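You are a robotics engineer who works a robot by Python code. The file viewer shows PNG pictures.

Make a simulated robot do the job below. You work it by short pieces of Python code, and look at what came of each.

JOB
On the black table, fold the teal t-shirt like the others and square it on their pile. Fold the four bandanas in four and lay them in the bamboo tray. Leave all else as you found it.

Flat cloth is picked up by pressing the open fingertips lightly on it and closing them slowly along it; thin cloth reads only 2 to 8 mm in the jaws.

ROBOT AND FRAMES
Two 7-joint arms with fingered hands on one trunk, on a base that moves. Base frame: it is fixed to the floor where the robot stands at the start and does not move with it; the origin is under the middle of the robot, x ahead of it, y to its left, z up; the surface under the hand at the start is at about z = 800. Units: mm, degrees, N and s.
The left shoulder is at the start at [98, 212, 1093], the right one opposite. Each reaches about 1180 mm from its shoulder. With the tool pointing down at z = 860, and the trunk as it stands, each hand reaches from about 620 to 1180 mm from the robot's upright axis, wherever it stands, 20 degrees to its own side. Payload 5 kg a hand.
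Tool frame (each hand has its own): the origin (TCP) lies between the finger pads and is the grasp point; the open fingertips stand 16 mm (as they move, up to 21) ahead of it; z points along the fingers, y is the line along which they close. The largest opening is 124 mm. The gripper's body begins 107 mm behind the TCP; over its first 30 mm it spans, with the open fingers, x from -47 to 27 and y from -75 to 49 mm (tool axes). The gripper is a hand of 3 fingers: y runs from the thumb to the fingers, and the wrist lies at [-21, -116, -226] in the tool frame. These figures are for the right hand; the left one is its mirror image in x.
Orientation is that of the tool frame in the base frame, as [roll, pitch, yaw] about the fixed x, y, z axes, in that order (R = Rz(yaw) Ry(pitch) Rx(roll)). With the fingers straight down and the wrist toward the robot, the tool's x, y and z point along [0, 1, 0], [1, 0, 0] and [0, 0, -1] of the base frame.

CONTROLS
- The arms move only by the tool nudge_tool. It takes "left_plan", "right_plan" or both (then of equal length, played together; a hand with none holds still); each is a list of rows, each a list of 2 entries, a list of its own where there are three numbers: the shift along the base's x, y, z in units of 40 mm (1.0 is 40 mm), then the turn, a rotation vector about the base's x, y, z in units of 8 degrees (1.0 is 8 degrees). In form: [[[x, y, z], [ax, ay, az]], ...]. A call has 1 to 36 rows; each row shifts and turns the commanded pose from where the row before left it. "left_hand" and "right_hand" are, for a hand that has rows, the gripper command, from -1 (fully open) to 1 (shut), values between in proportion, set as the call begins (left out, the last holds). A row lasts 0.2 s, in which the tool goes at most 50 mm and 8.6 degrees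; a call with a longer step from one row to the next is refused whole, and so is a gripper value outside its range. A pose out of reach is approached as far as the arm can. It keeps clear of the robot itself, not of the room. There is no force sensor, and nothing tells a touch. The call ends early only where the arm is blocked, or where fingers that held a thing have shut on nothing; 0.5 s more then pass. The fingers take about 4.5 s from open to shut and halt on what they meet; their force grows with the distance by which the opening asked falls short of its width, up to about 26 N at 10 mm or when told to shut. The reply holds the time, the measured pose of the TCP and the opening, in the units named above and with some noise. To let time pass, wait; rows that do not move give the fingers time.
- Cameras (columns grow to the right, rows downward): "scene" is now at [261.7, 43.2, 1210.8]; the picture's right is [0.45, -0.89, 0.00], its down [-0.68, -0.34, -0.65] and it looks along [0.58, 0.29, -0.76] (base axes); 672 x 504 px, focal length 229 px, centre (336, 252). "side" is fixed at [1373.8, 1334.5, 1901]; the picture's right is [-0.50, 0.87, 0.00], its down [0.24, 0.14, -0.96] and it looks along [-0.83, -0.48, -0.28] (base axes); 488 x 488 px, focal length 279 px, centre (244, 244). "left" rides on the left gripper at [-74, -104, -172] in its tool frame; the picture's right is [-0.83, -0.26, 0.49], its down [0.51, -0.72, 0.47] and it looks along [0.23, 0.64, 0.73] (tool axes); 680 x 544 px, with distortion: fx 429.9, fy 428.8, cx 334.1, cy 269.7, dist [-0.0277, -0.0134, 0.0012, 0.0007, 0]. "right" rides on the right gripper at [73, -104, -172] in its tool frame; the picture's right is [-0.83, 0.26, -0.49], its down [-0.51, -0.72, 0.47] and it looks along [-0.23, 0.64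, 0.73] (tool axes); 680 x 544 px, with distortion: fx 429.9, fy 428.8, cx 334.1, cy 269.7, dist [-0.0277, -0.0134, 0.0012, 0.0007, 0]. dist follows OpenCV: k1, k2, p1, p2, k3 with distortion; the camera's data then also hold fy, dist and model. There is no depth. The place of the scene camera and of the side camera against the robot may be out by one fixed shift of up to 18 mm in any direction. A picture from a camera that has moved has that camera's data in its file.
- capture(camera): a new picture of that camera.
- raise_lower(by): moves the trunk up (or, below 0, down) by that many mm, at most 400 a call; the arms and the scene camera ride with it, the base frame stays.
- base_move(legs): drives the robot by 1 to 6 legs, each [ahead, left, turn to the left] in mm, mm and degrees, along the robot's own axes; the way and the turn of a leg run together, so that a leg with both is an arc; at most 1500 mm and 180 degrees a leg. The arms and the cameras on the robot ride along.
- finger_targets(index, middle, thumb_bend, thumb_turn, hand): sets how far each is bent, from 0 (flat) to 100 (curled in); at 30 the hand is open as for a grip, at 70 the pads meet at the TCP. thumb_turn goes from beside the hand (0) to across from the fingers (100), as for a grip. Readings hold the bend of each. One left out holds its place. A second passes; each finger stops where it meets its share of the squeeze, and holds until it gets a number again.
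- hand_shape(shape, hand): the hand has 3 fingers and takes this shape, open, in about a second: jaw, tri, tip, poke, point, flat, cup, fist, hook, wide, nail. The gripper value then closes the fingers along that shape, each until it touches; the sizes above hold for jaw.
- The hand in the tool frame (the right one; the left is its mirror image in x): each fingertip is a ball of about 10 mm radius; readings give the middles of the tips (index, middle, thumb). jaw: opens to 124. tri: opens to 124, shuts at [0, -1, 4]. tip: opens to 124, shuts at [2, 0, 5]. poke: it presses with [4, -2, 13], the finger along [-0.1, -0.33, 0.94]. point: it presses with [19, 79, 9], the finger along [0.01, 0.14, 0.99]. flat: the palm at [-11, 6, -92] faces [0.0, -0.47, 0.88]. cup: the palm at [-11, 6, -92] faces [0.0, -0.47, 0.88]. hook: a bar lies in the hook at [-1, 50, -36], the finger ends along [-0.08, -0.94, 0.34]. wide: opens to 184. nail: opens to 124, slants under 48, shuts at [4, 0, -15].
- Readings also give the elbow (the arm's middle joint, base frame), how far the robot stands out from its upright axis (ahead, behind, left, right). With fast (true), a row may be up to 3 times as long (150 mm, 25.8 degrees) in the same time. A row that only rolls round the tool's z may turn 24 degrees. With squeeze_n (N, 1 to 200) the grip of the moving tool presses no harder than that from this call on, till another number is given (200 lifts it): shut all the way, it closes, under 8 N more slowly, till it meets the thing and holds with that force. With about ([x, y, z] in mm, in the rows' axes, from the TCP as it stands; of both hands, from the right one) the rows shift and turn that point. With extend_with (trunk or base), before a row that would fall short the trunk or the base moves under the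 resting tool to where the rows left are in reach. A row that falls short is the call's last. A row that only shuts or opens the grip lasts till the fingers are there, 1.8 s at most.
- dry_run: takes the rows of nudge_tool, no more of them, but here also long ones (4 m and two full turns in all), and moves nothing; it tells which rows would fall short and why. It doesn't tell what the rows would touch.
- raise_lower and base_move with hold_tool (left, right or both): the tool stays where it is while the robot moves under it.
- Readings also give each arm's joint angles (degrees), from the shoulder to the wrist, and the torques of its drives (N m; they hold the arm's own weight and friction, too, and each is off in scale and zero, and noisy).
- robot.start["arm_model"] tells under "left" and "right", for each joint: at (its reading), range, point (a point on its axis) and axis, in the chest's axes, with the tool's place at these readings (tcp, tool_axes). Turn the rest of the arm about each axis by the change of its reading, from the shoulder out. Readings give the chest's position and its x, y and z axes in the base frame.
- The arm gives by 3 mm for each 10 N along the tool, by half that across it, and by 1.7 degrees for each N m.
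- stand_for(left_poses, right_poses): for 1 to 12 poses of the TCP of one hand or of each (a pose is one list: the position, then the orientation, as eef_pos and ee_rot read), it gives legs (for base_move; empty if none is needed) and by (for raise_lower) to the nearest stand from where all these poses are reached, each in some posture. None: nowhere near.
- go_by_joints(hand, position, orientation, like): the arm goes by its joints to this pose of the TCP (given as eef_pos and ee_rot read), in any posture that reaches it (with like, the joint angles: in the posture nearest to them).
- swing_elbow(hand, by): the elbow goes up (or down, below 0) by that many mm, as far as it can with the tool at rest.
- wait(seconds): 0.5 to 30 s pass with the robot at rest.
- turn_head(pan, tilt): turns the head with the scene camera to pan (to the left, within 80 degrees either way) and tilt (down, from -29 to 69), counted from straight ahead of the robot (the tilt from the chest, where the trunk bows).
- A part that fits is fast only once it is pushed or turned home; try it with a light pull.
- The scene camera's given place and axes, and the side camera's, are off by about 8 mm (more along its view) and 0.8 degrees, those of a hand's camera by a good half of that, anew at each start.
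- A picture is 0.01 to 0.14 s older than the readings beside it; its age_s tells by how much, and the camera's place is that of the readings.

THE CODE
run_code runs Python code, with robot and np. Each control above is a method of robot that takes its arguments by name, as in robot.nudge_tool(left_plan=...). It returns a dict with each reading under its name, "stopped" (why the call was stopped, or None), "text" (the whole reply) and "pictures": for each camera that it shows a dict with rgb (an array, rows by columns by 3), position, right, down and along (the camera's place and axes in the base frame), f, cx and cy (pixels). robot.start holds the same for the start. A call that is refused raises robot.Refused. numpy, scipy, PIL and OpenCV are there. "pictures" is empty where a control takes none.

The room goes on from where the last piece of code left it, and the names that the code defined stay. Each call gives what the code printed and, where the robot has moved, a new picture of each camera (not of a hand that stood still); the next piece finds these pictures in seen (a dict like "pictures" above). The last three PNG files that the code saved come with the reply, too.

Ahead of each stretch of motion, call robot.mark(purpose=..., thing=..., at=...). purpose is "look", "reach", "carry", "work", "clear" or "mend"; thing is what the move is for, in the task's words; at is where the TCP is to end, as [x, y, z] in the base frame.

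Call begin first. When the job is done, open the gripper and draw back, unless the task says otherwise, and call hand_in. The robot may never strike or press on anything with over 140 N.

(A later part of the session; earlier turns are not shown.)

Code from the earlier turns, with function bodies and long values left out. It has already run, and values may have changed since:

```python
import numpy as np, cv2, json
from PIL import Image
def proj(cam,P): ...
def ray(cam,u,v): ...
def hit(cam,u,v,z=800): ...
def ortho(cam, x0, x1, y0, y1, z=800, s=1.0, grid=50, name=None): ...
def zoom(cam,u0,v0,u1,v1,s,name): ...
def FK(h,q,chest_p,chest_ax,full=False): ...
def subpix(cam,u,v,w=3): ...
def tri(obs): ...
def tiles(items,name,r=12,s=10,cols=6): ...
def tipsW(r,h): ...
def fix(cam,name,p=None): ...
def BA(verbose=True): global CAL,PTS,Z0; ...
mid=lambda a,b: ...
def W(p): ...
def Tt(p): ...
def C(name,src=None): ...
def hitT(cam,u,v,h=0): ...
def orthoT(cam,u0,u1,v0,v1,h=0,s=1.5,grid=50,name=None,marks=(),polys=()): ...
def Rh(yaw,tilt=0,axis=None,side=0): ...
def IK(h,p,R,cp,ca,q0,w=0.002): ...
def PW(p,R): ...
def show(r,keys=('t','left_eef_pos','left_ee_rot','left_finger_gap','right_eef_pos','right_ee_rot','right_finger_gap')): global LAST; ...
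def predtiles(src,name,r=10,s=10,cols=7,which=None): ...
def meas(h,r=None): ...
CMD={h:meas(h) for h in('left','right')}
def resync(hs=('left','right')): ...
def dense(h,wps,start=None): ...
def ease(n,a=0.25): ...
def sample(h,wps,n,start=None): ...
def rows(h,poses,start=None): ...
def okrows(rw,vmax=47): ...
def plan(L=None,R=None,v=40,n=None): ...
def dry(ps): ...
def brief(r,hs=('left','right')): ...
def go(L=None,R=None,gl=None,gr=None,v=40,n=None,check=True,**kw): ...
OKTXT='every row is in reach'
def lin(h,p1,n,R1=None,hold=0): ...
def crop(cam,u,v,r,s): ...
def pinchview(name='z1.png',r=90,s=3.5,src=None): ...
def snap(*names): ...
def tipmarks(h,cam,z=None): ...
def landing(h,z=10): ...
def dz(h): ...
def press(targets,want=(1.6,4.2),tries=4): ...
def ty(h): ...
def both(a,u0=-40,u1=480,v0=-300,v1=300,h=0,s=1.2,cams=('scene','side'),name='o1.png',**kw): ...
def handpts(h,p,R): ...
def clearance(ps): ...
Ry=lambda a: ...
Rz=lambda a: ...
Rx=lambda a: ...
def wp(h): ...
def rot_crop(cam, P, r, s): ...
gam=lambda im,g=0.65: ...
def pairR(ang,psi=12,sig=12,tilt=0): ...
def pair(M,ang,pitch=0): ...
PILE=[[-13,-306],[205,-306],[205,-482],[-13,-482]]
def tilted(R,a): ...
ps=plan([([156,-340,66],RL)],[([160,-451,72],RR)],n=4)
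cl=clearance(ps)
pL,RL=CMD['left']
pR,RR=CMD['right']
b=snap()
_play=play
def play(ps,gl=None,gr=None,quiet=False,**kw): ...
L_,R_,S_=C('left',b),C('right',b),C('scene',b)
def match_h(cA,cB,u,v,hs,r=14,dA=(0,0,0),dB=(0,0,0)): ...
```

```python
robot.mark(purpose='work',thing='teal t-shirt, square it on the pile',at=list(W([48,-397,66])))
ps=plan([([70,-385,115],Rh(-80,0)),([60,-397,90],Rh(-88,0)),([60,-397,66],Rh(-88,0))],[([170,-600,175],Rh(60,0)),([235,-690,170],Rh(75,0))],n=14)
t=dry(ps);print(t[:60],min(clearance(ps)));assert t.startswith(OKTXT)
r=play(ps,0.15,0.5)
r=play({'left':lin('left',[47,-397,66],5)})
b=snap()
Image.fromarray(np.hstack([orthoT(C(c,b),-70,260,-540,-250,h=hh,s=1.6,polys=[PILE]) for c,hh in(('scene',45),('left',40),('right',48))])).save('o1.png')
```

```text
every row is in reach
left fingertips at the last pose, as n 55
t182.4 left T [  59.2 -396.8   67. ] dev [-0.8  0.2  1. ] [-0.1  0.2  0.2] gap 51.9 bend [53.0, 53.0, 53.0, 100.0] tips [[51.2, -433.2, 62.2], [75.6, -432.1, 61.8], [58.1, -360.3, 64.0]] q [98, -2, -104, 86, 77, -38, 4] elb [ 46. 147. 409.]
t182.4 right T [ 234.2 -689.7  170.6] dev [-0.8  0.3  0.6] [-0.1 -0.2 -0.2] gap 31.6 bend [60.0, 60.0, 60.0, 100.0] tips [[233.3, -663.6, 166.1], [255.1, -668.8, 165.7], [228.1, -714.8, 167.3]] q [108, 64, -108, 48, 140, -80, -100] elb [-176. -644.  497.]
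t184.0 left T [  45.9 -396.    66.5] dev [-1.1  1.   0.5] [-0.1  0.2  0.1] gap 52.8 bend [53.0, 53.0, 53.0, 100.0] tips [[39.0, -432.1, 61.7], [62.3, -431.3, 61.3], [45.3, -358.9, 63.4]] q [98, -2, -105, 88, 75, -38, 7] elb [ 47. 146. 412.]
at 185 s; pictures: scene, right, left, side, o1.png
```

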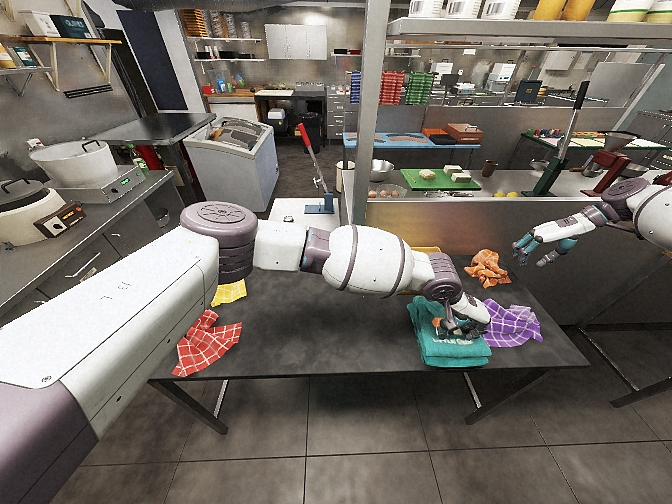

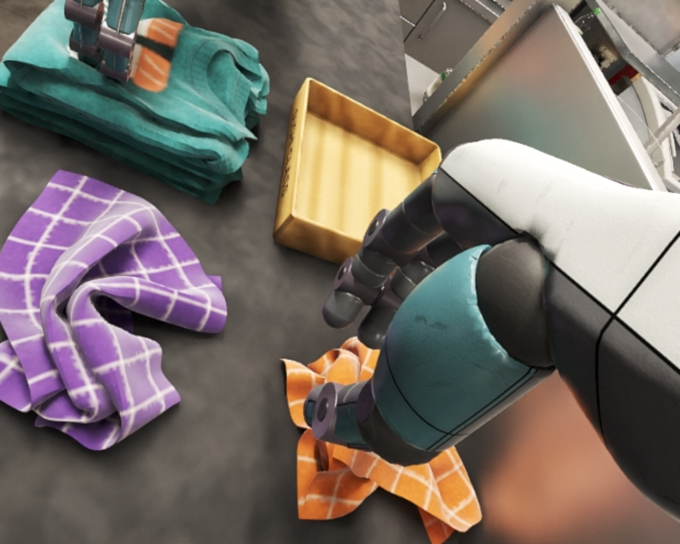

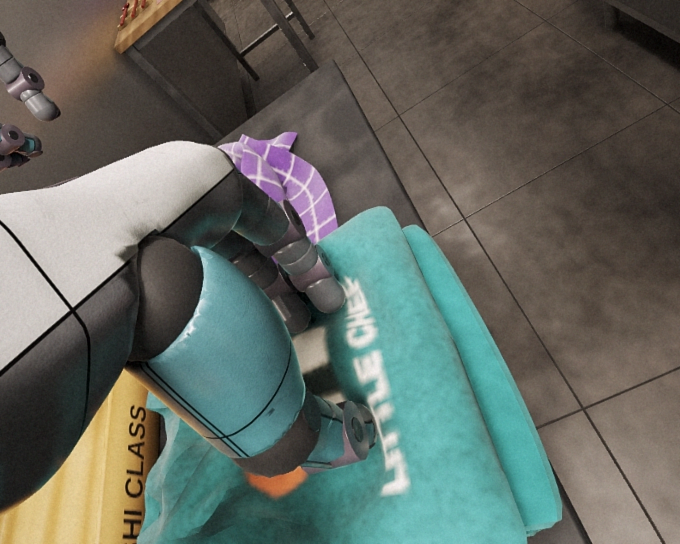

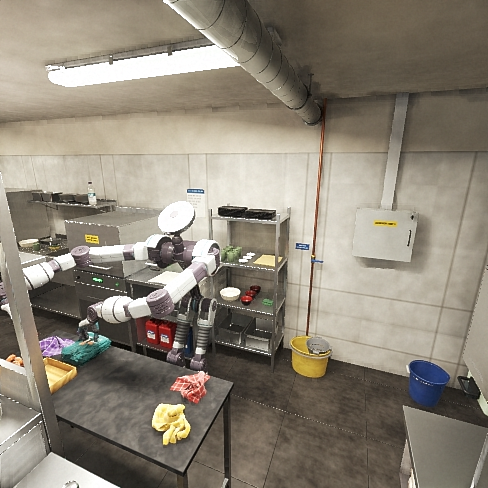

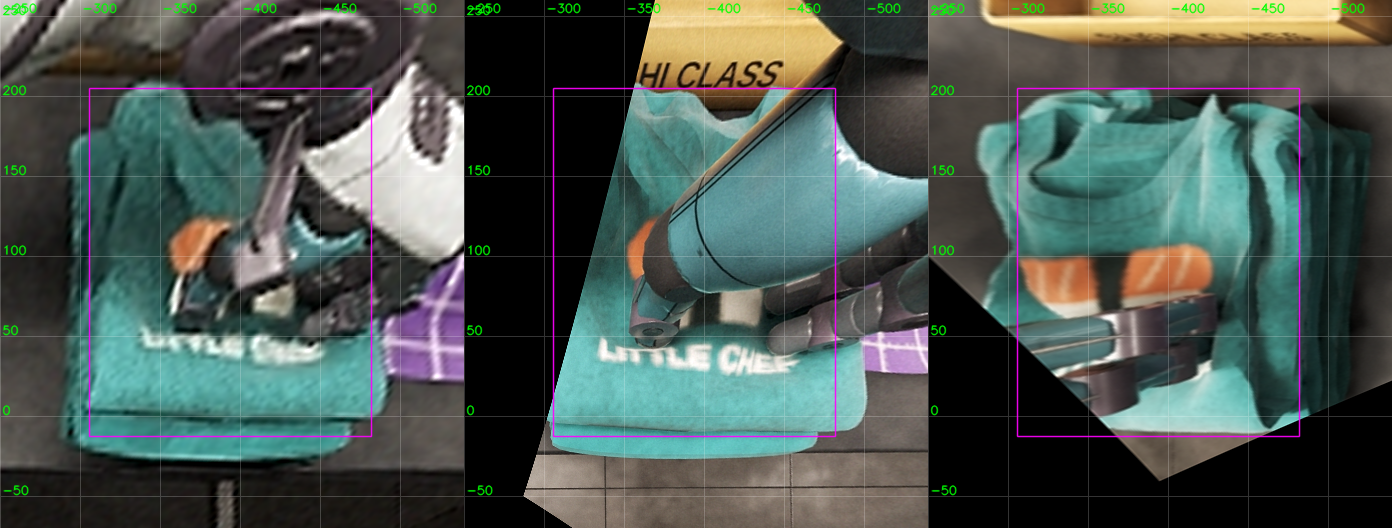

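```python
r=play({'left':lin('left',[38,-397,66],4)})
b1=snap('left')
robot.mark(purpose='clear',thing='teal t-shirt',at=list(W([90,-150,170])))
r=go(L=[([38,-395,105],None),([70,-290,165],Rh(-80)),([110,-130,170],Rh(-60))],v=36)
b=snap()
Image.fromarray(np.hstack([orthoT(C(c,bb),-70,260,-540,-250,h=hh,s=1.6,polys=[PILE]) for c,hh,bb in(('scene',45,b),('left',40,b1),('right',48,b))])).save('o1.png')
Image.fromarray(np.hstack([orthoT(C(c,b),0,280,-780,-480,h=hh,s=2.4,grid=20) for c,hh in(('scene',5),('right',8))])).save('o2.png')
```

```text
t187.7 left T [  37.1 -396.3   66.7] dev [-0.9  0.7  0.7] [-0.1  0.2  0.1] gap 51.9 bend [53.0, 53.0, 54.0, 100.0] tips [[30.2, -432.3, 61.9], [53.5, -431.6, 61.5], [34.1, -359.3, 62.8]] q [98, -1, -105, 89, 73, -38, 9] elb [ 47. 147. 412.]
t191.0 left T [ 109.3 -129.1  170.4] dev [-0.7  0.9  0.4] [-0.3 -0.1 -0.1] gap 52.6 bend [53.0, 53.0, 53.0, 100.0] tips [[120.1, -164.2, 165.7], [140.3, -152.7, 165.4], [90.6, -96.0, 165.7]] q [106, 31, -101, 116, 60, -47, 36] elb [  4. 413. 481.]
at 191 s; pictures: scene, left, side, o1.png, o2.png
```

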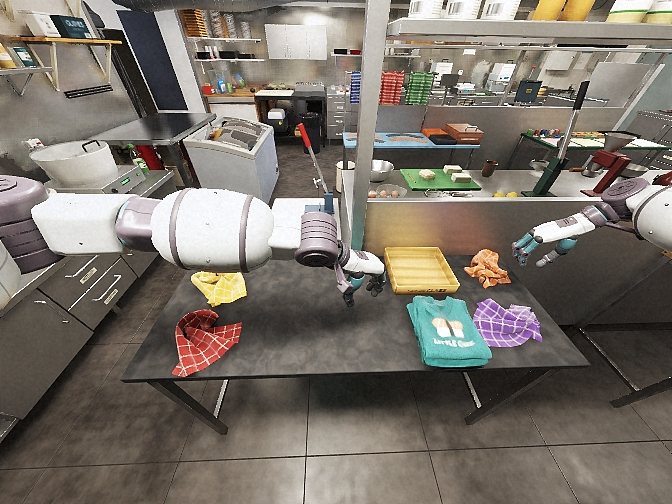

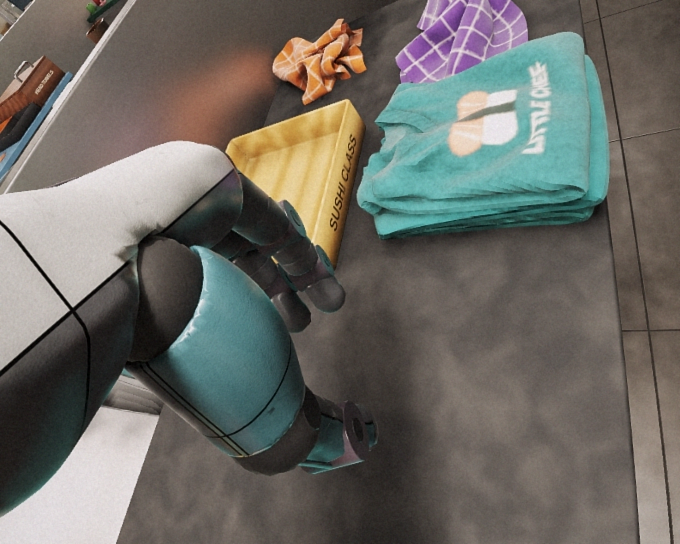

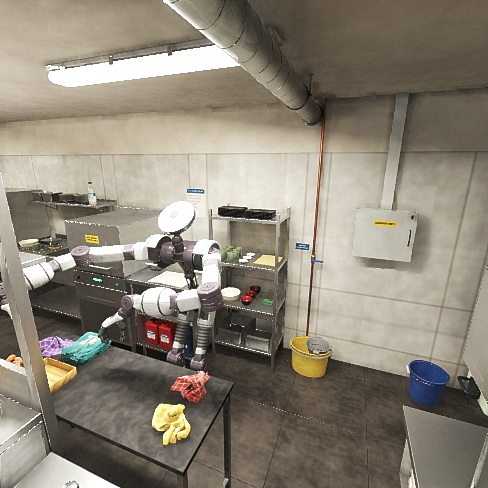

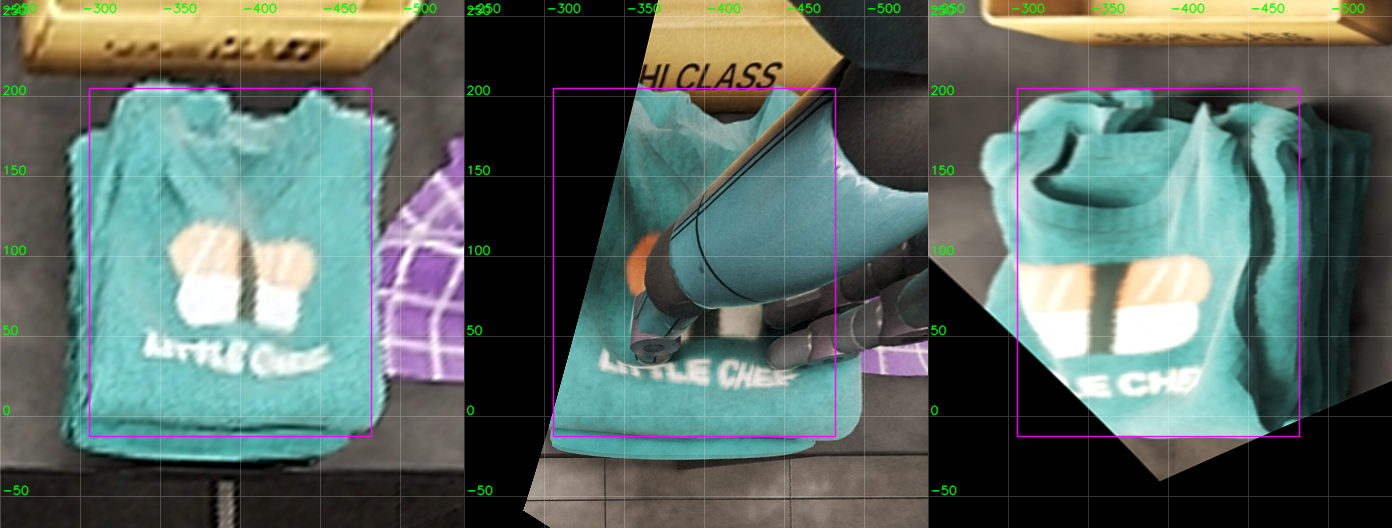

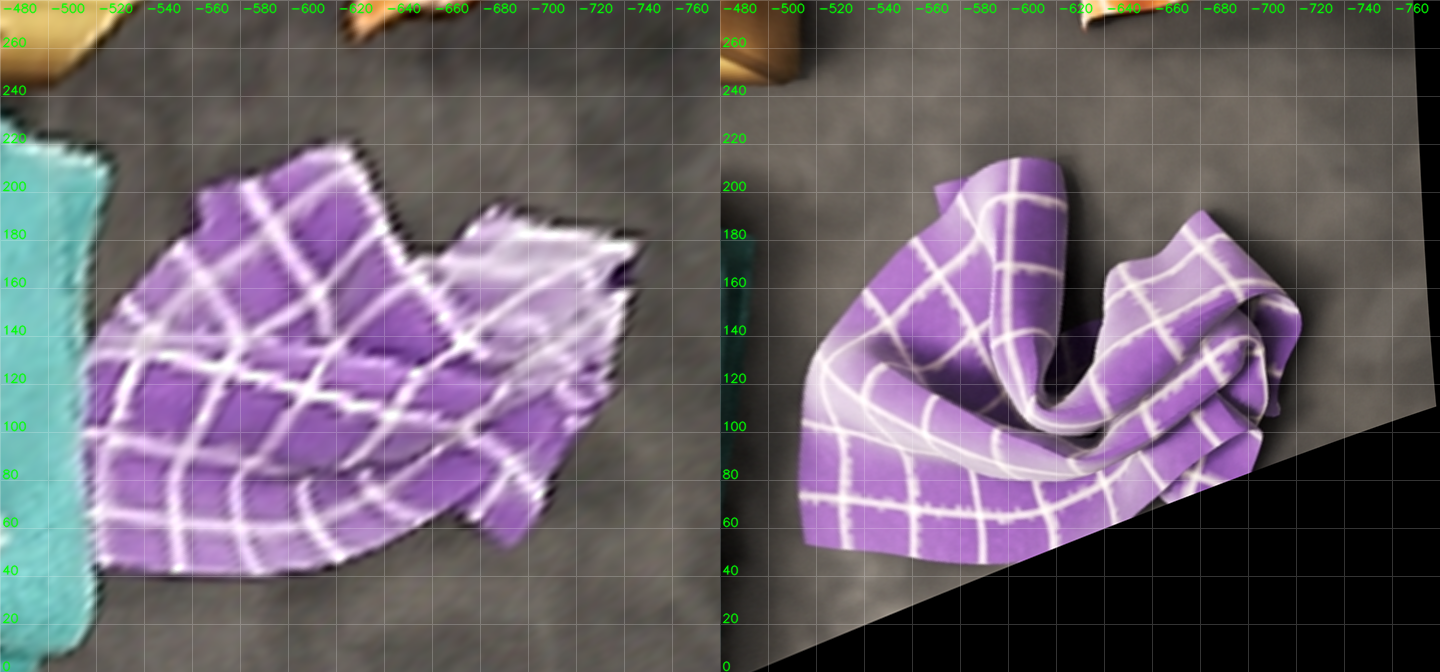

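```python
robot.mark(purpose='reach',thing='purple bandana, two near corners',at=list(W([70,-535,110])))
ps=plan([([95,-380,170],Rh(-40)),([70,-500,140],Rh(-25))],[([150,-740,160],Rh(45)),([75,-730,120],Rh(25))],v=36)
t=dry(ps);print(t[:200],min(clearance(ps)));assert t.startswith(OKTXT)
r=play(ps,0.66,0.66)
b=snap()
Image.fromarray(np.hstack([orthoT(C(c,b),0,280,-780,-480,h=hh,s=2.4,grid=20) for c,hh in(('left',0),('right',8))])).save('o2.png')
```

```text
every row is in reach
left fingertips at the last pose, as now bent (base frame): [[619.0, -328.0, 937.0], [626.0, -305.0, 937.0], [550.0, -299.0, 938.0]]
right fingertips at the last pose, as now ben 139
t194.4 left T [  69.5 -499.   140.6] dev [-0.5  1.   0.6] [ 0.1 -0.2 -0. ] gap 20.2 bend [63.0, 63.0, 63.0, 100.0] tips [[84.1, -514.7, 135.9], [94.2, -492.0, 136.1], [49.9, -490.4, 136.6]] q [92, -18, -93, 80, 38, -80, 77] elb [  4.  10. 380.]
t194.4 right T [  75.3 -729.8  120. ] dev [0.3 0.2 0. ] [-0.1 -0.  -0.1] gap 19.6 bend [63.0, 63.0, 64.0, 100.0] tips [[89.8, -714.2, 114.9], [100.0, -736.5, 115.1], [55.6, -737.9, 116.4]] q [109, 95, -110, 88, 120, -41, -50] elb [-427. -711.  500.]
at 194 s; pictures: scene, right, left, side, o2.png
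```

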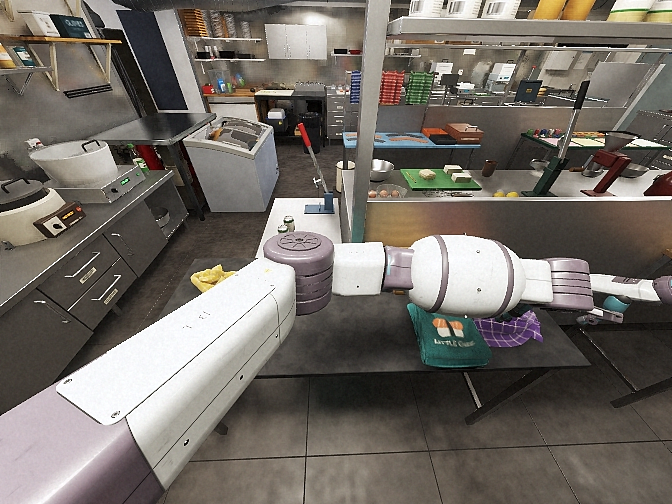

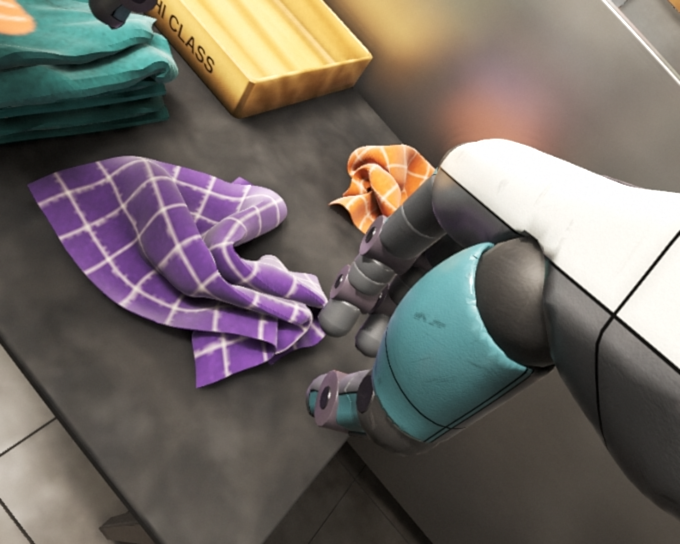

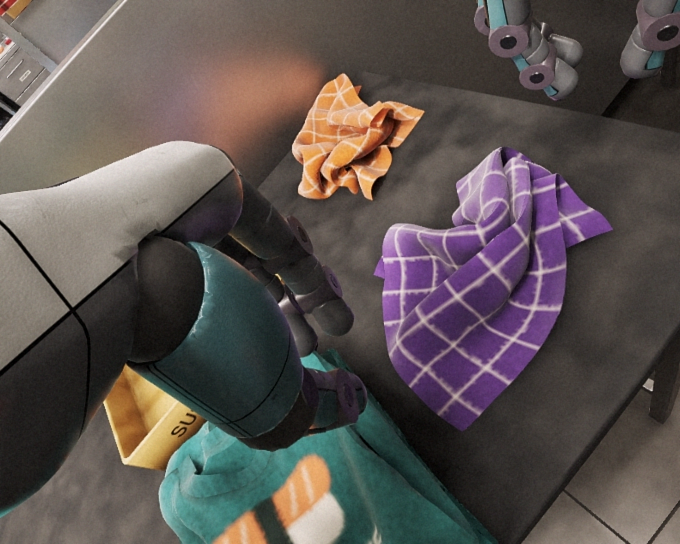

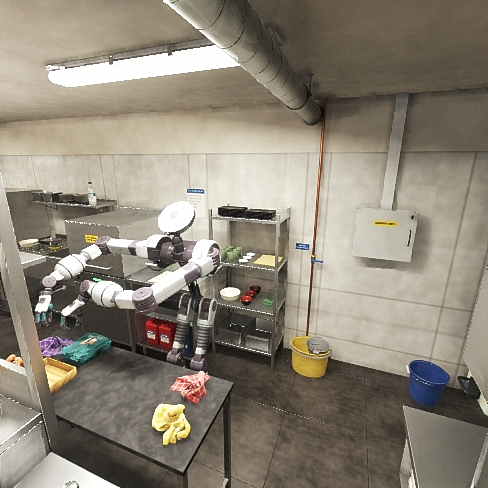

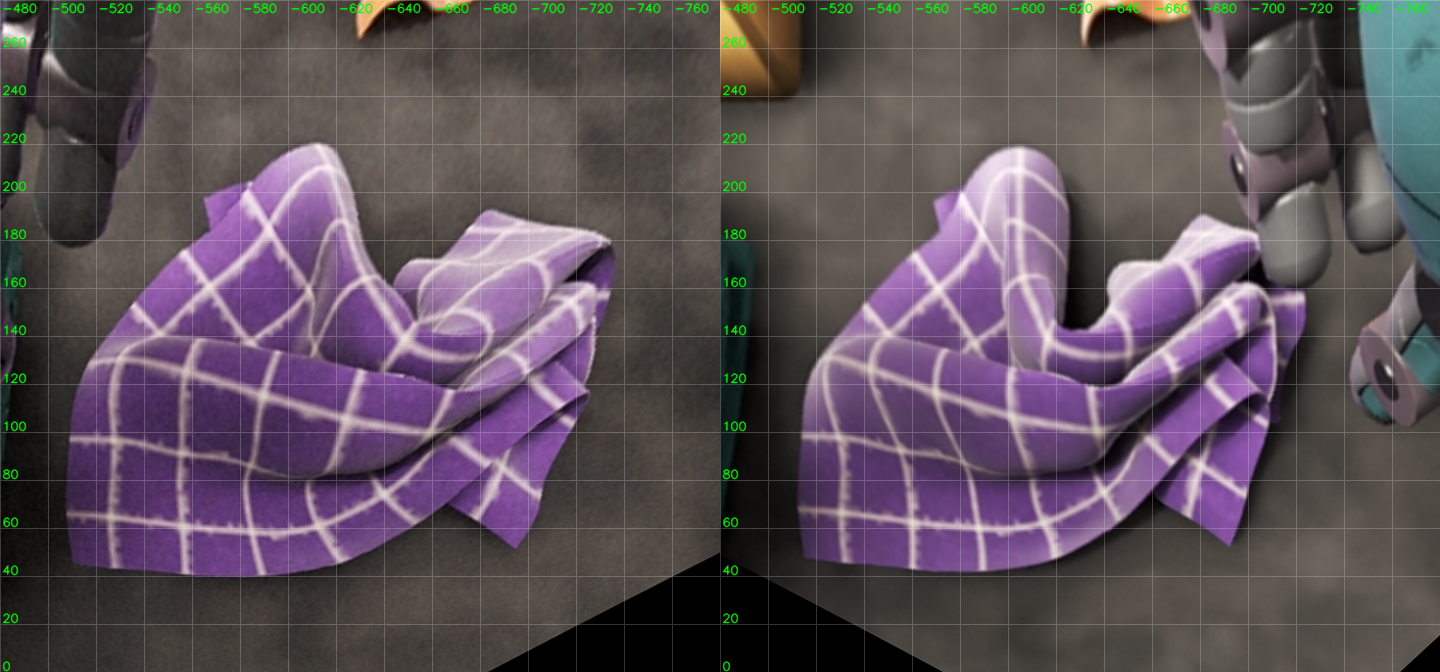

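```python
ZC={'left':10.0,'right':18.2}    # told TCP height at which level fingertips touch one layer
def pinch(T,shift=15,n=4,hold=3,want=(1.8,4.5)):
    """T {h:(p,R,sign)}: press, then close; sign +1: fingers stay (thumb sweeps), -1: thumb stays, 0: both move"""
    press({h:(t[0],t[1]) for h,t in T.items()},want=want)
    ps={h:lin(h,CMD[h][0]+t[2]*shift*ty(h),n,hold=hold) for h,t in T.items()}
    return play(ps,1 if 'left' in T else None,1 if 'right' in T else None)
RA=Rh(-12,1,side=4)
ps=plan([([69,-525,90],RA),([69,-524,30],RA)],None,v=25)
t=dry({'left':ps['left']+[(np.array([84,-527,8.]),RA),(np.array([135,-570,140.]),Rh(-40))]});print(t[:200]);assert t.startswith(OKTXT)
r=play(ps)
b=snap('left')
orthoT(C('left',b),0,160,-620,-460,h=-4,s=4,grid=20,marks=landing('left'),name='o1.png');
```

```text
left hand would fall short: row 3, 4, 5, 6, 7, 8, 9 (row 3: joint 2 at its end (1 is at the shoulder); short by 7.0 mm and 2.0 degrees; no clear posture reaches the last pose from here; it does with t
Traceback (most recent call last):
  File "code82", line 10, in <module>
    t=dry({'left':ps['left']+[(np.array([84,-527,8.]),RA),(np.array([135,-570,140.]),Rh(-40))]});print(t[:200]);assert t.startswith(OKTXT)
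                                                                                                                       ~~~~~~~~~~~~^^^^^^^
AssertionError
at 194 s; pictures: scene, side
```

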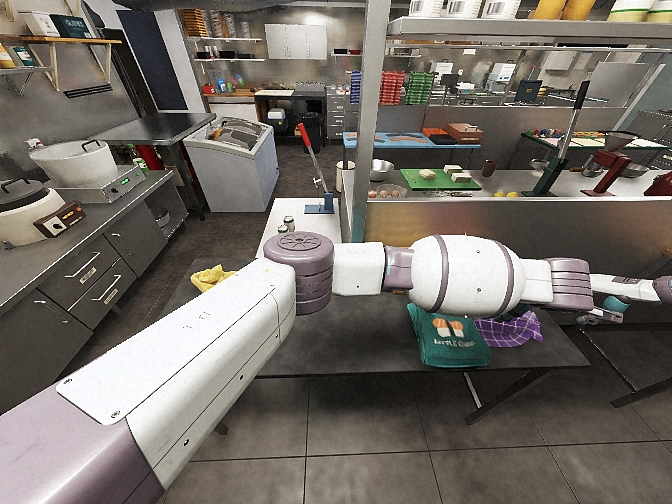

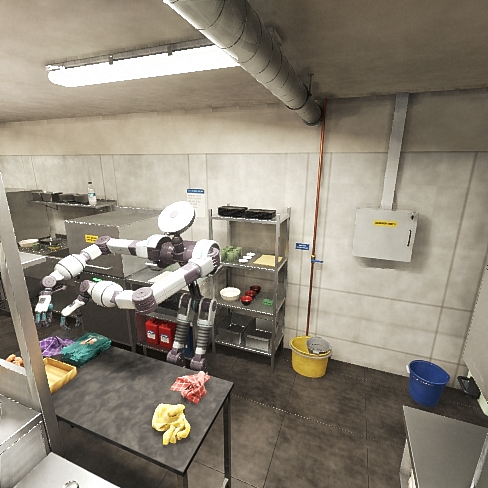

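```python
r=robot.base_move(legs=[[0,-140,0]],hold_tool='both');LAST=r;print(r['stopped'],r['robot x, y, heading']);brief(r);resync()
ps=plan([([69,-525,90],RA),([69,-524,30],RA)],None,v=25)
t=dry({'left':ps['left']+[(np.array([84,-527,8.]),RA),(np.array([135,-570,140.]),Rh(-40))]});print(t[:200]);assert t.startswith(OKTXT)
r=play(ps)
b=snap('left')
orthoT(C('left',b),0,160,-620,-460,h=-4,s=4,grid=20,marks=landing('left'),name='o1.png');
```

```text
None [6.8, -50.5, 8.8]
t198.0 left T [  70.  -496.6  141.1] dev [-0.   3.4  1.1] [-0.   0.1 -0. ] gap 20.2 bend [63.0, 64.0, 63.0, 100.0] tips [[84.5, -512.4, 136.4], [94.7, -489.6, 136.4], [50.4, -488.0, 137.1]] q [93, -1, -93, 101, 37, -83, 80] elb [ 38.  10. 375.]
t198.0 right T [  74.8 -727.2  120.6] dev [-0.2  2.8  0.6] [-0.1 -0.  -0. ] gap 19.6 bend [63.0, 63.0, 64.0, 100.0] tips [[89.3, -711.5, 115.5], [99.5, -733.9, 115.7], [55.1, -735.4, 117.0]] q [108, 96, -110, 107, 97, -34, -21] elb [-433. -848.  501.]
every row is in reach
left fingertips at the last pose, as now bent (base frame): [[675.0, -388.0, 936.0], [687.0, -367.0, 936.0], [644.0, -360.0, 937.0]]
t199.7 left T [  69.  -524.8   29.9] dev [ 0.  -0.8 -0.1] [ 0.  0. -0.] gap 20.2 bend [63.0, 64.0, 63.0, 100.0] tips [[86.9, -536.5, 25.0], [91.6, -512.2, 26.8], [48.1, -520.6, 25.5]] q [78, -9, -93, 88, 20, -91, 83] elb [-23. -52. 264.]
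at 200 s; pictures: scene, left, side, o1.png
```

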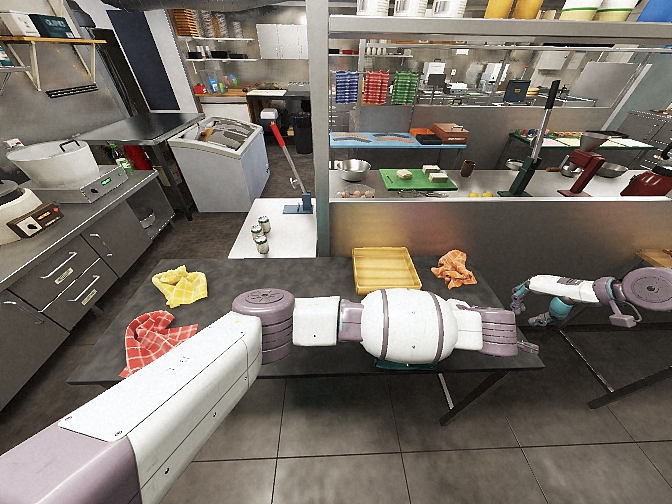

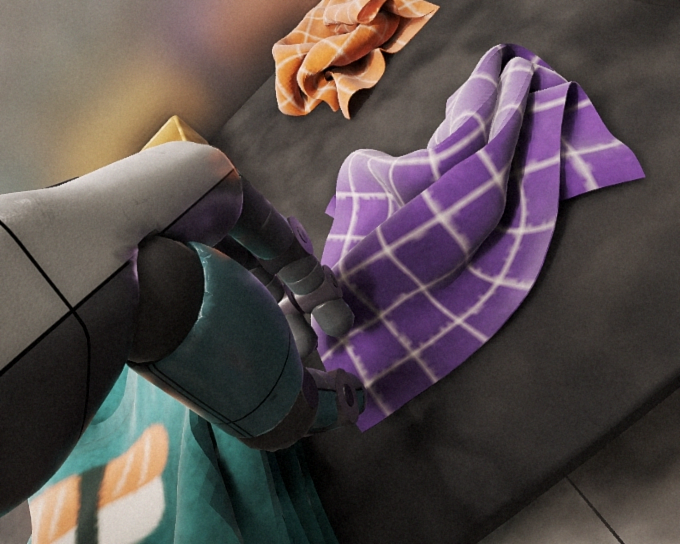

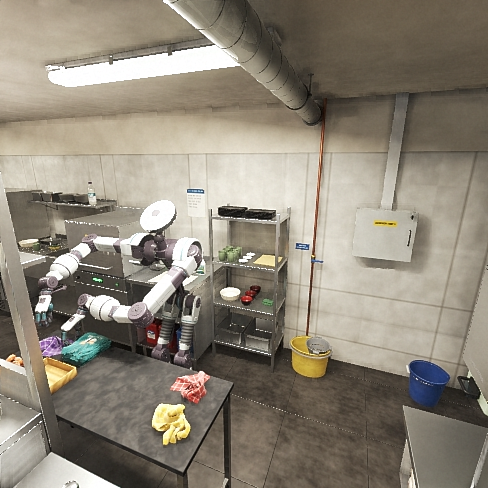

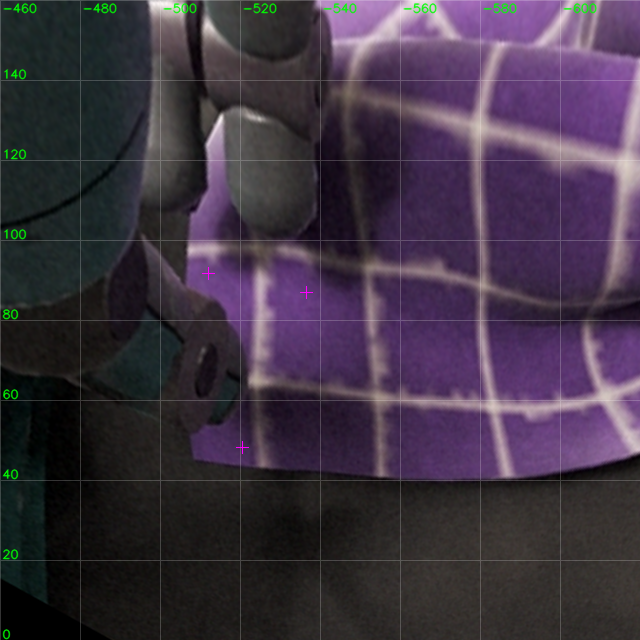

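```python
r=pinch({'left':([66,-523.5,8],RA,1)},shift=12)
robot.mark(purpose='work',thing='purple bandana, uncover the second corner',at=list(W([130,-570,140])))
r=go(L=[([82,-530,50],None),([125,-565,135],Rh(-50,0))],v=30)
b=snap('left','right')
Image.fromarray(np.hstack([orthoT(C(c,b),0,240,-780,-540,h=hh,s=2.8,grid=20) for c,hh in(('left',-4),('right',4))])).save('o2.png')
```

```text
{'left': (np.float64(8.0), np.float64(3.3))}
t200.6 left T [  65.2 -524.6   11.3] dev [-0.8 -1.1  3.3] [-0.1  0.2 -0.1] gap 20.2 bend [63.0, 64.0, 63.0, 100.0] tips [[83.0, -536.3, 6.3], [87.8, -511.9, 8.1], [45.9, -520.7, 8.3]] q [75, -9, -92, 87, 18, -90, 82] elb [-35. -52. 247.]
t202.5 left T [  76.7 -527.5   11. ] dev [-1.  -1.5  3. ] [-0.2  0.2  0. ] gap 0.0 bend [71.0, 72.0, 70.0, 100.0] tips [[77.7, -536.0, 5.2], [80.3, -512.8, 8.6], [70.1, -523.5, 6.7]] q [75, -9, -92, 85, 18, -89, 81] elb [-33. -54. 249.]
t204.8 left T [ 124.8 -565.7  135.3] dev [-0.2 -0.7  0.3] [ 0.1 -0.   0.3] gap 0.0 bend [70.0, 71.0, 70.0, 100.0] tips [[121.9, -576.4, 129.7], [139.6, -560.1, 130.4], [121.4, -559.6, 132.6]] q [89, -5, -87, 85, 45, -65, 44] elb [ 26. -22. 352.]
at 205 s; pictures: scene, left, side, o2.png
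```

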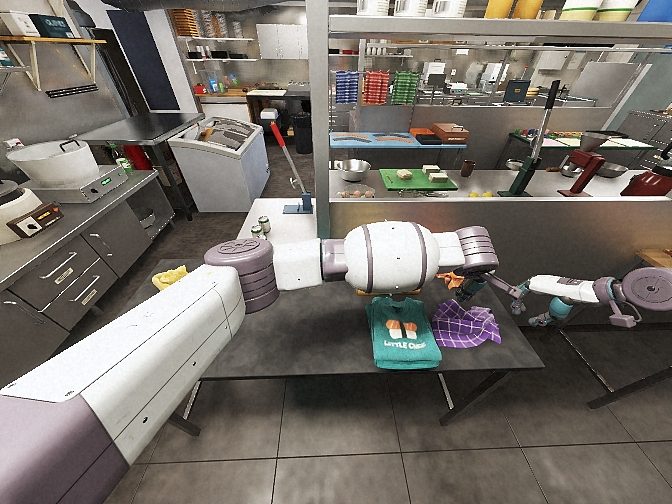

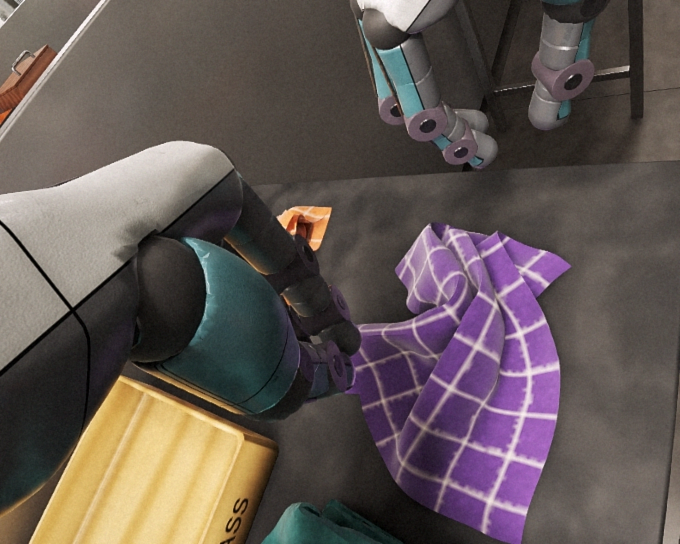

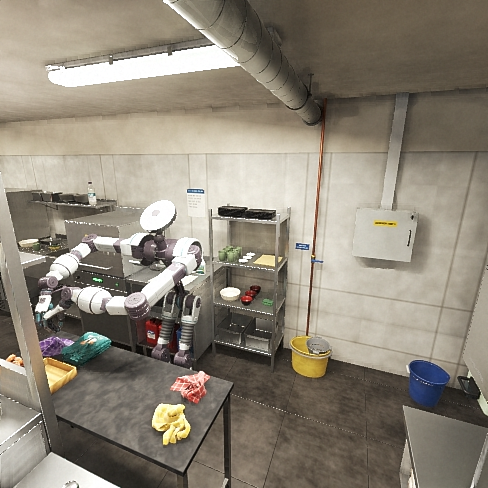

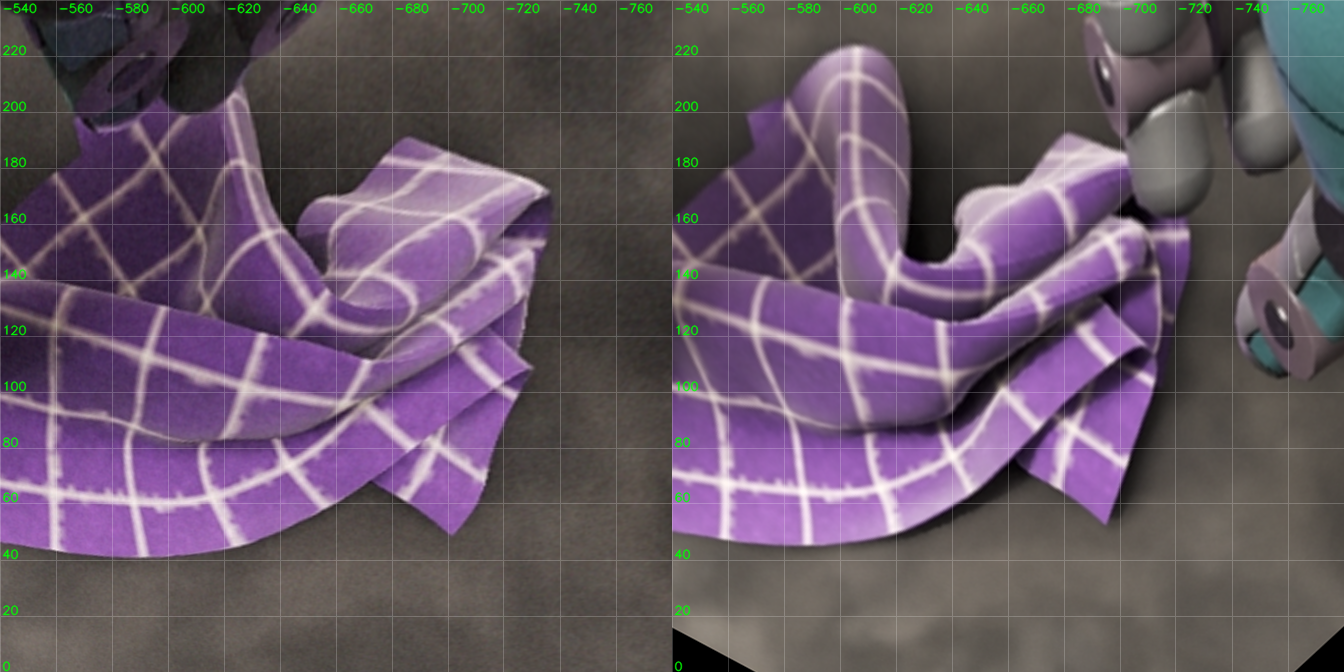

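```python
print('A by right',hitT(C('right',b),*[28,185],4).round(1))
robot.mark(purpose='mend',thing='purple bandana, left corner',at=list(W([72,-526,9])))
RA=Rh(-14,2,side=0)
r=go(L=[([80,-532,75],RA),([72,-528,30],RA)],gl=0.5,v=22)
b=snap('left','right')
Image.fromarray(np.hstack([orthoT(C('left',b),0,160,-620,-460,h=-4,s=4,grid=20,marks=landing('left')),orthoT(C('right',b),0,160,-620,-460,h=4,s=4,grid=20,marks=landing('left'))])).save('o1.png')
```

```text
A by right [  49.1 -511.3    4. ]
t207.5 left T [  71.8 -528.6   30.1] dev [-0.2 -0.6  0.1] [-0.   0.2  0.1] gap 31.9 bend [60.0, 60.0, 60.0, 100.0] tips [[93.9, -544.0, 26.7], [99.3, -519.8, 25.9], [46.4, -522.7, 25.0]] q [78, -7, -93, 90, 20, -86, 84] elb [-17. -36. 266.]
at 208 s; pictures: scene, left, side, o1.png
```

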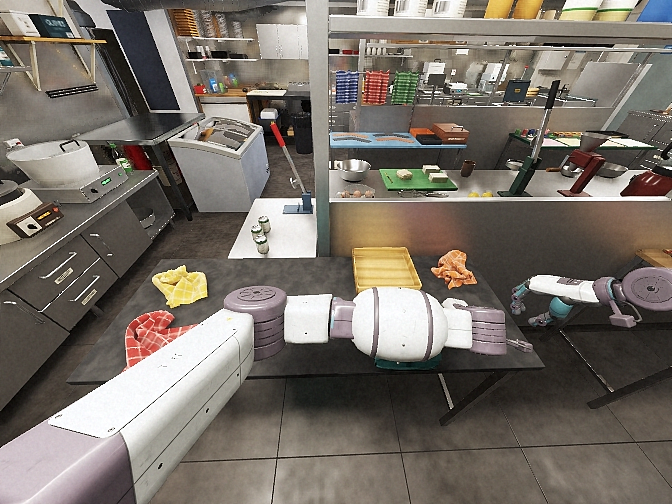

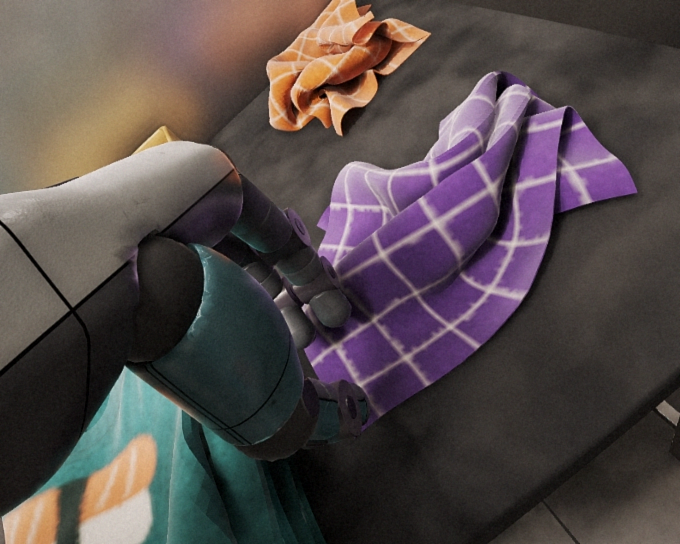

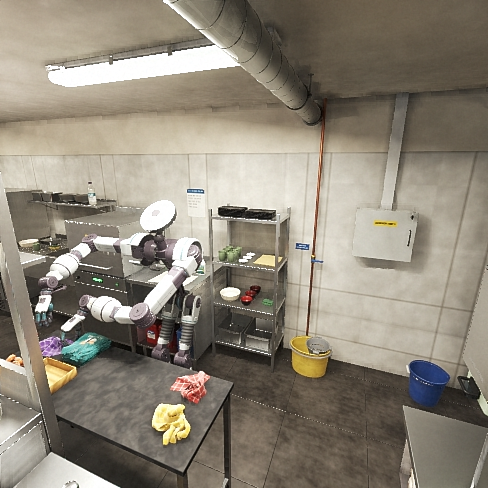

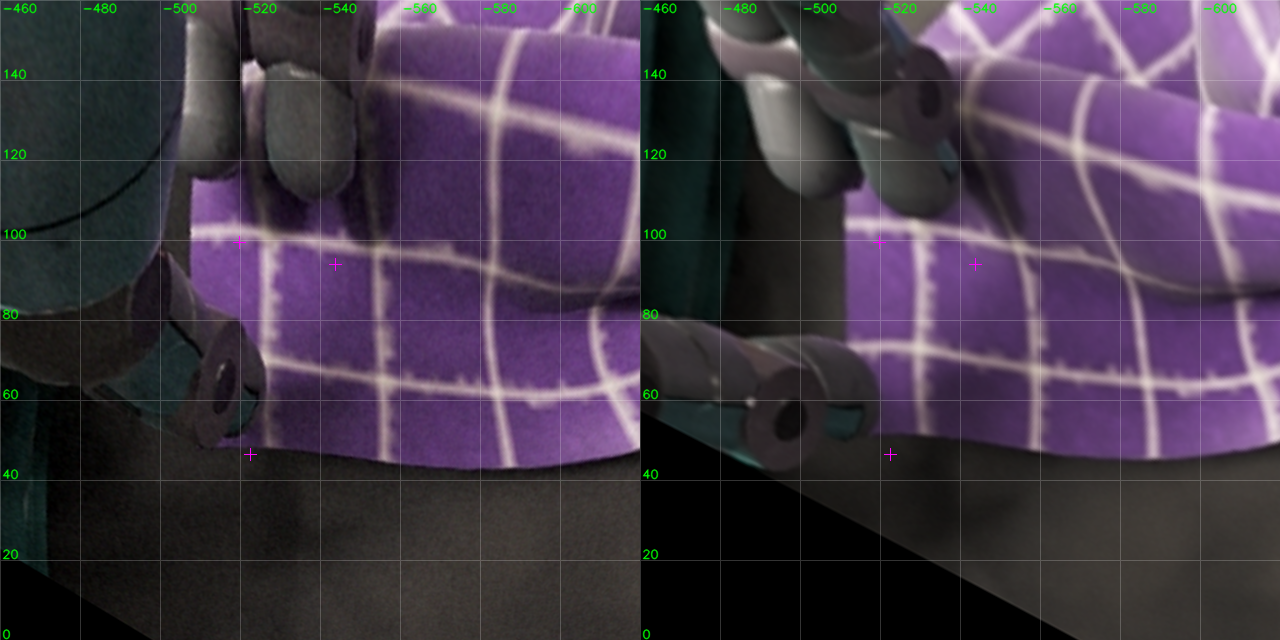

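```python
r=press({'left':([79,-527,8],RA)},want=(2,4.5))
s0=snap('right','left')
r=play({'left':lin('left',CMD['left'][0]+4*ty('left'),3)},0.75)
s1=snap('right','left')
r=play({'left':lin('left',CMD['left'][0]+4*ty('left'),3,hold=2)},1)
s2=snap('right','left')
Image.fromarray(gam(np.vstack([np.hstack([crop(s['right'],75,150,70,3.4) for s in(s0,s1,s2)]),np.hstack([crop(s['left'],360,365,70,3.4) for s in(s0,s1,s2)])]))).save('z1.png')
```

```text
{'left': (np.float64(8.0), np.float64(3.8))}
t208.4 left T [  77.8 -528.4   11.8] dev [-1.2 -1.4  3.8] [-0.   0.2 -0. ] gap 32.3 bend [60.0, 60.0, 60.0, 100.0] tips [[99.8, -543.8, 8.4], [105.3, -519.6, 7.6], [52.8, -522.7, 8.9]] q [75, -7, -92, 88, 17, -85, 82] elb [-33. -36. 244.]
t209.4 left T [  82.5 -528.7    9.7] dev [-0.4 -0.7  1.7] [0.  0.2 0.1] gap 16.7 bend [68.0, 67.0, 65.0, 100.0] tips [[94.5, -540.1, 5.6], [100.7, -518.4, 7.2], [70.7, -527.0, 6.7]] q [75, -7, -91, 87, 17, -84, 81] elb [-32. -36. 244.]
t211.2 left T [  85.8 -530.7   11.3] dev [-0.9 -1.8  3.3] [-0.1  0.1 -0. ] gap 0.0 bend [70.0, 71.0, 70.0, 100.0] tips [[86.0, -539.0, 7.0], [92.9, -515.0, 5.3], [79.7, -527.5, 7.2]] q [75, -7, -91, 87, 17, -84, 81] elb [-32. -37. 245.]
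at 211 s; pictures: scene, left, side, z1.png
```

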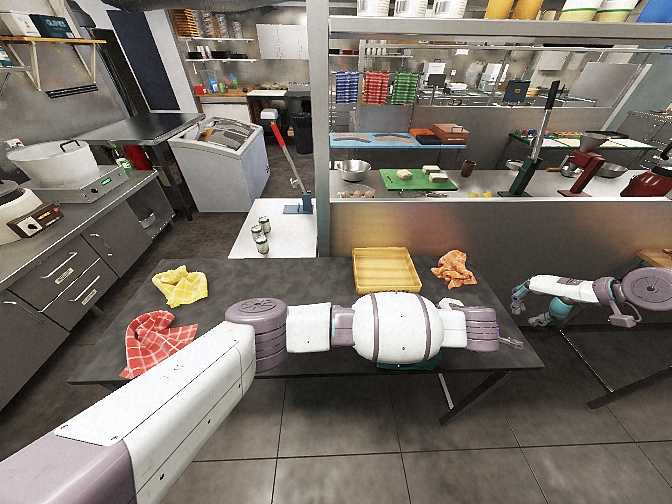

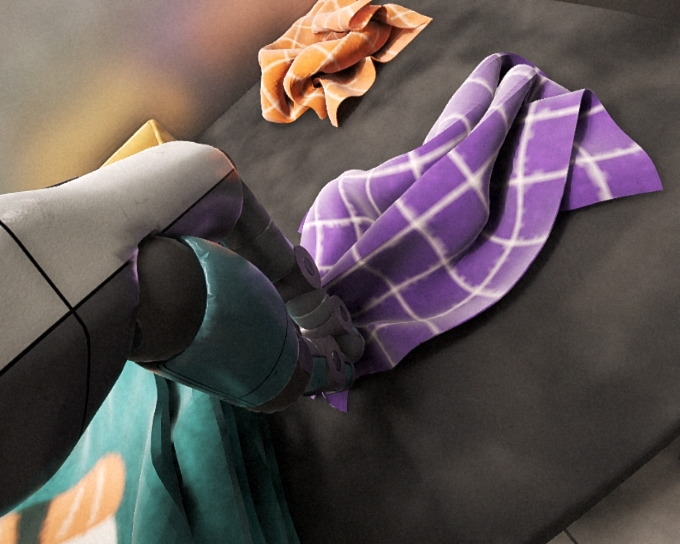

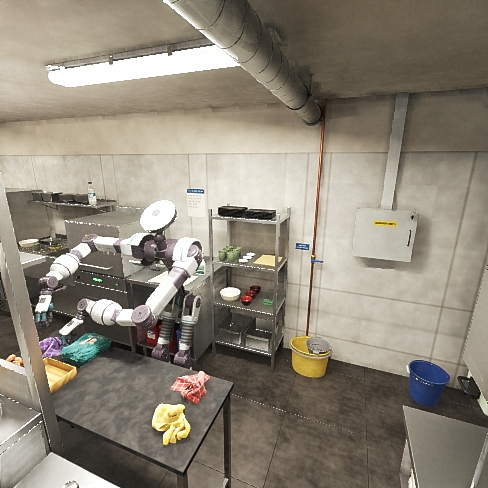

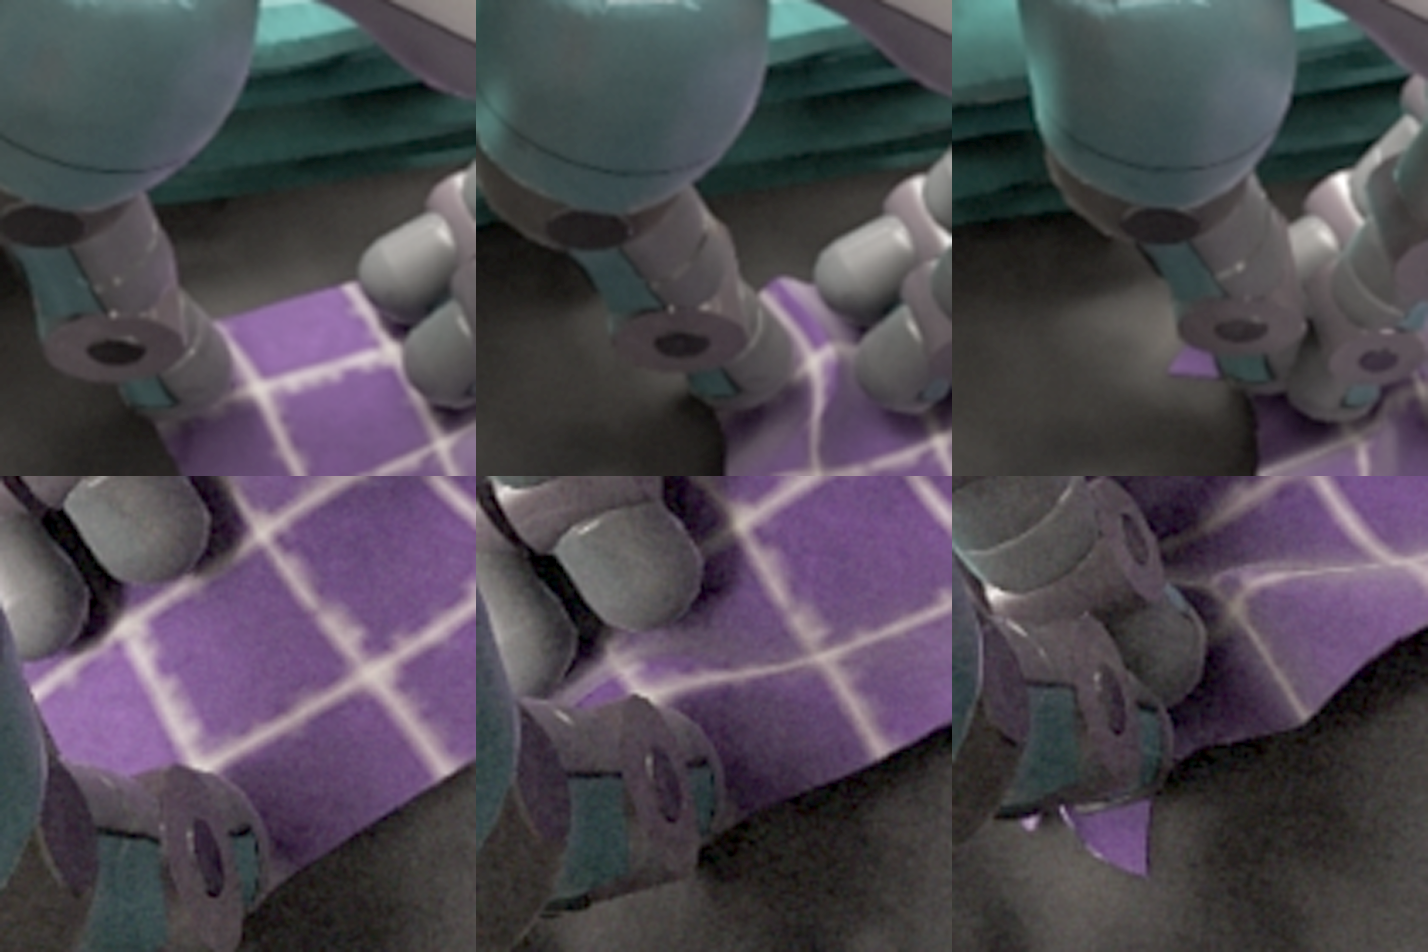

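```python
robot.mark(purpose='work',thing='purple bandana, uncover the second corner',at=list(W([125,-575,125])))
r=go(L=[([92,-534,50],None),([125,-575,125],Rh(-55,0))],v=30)
b=snap('left','right')
Image.fromarray(np.hstack([orthoT(C(c,b),0,240,-780,-540,h=hh,s=2.8,grid=20) for c,hh in(('left',-4),('right',4))])).save('o2.png')
```

```text
t213.6 left T [ 124.5 -575.7  124.9] dev [-0.5 -0.7 -0.1] [ 0.2  0.1 -0. ] gap 0.0 bend [70.0, 71.0, 70.0, 100.0] tips [[118.1, -582.3, 120.5], [140.0, -568.3, 118.8], [121.9, -569.2, 121.0]] q [87, -6, -86, 83, 46, -63, 36] elb [ 19. -30. 338.]
at 214 s; pictures: scene, left, side, o2.png
```

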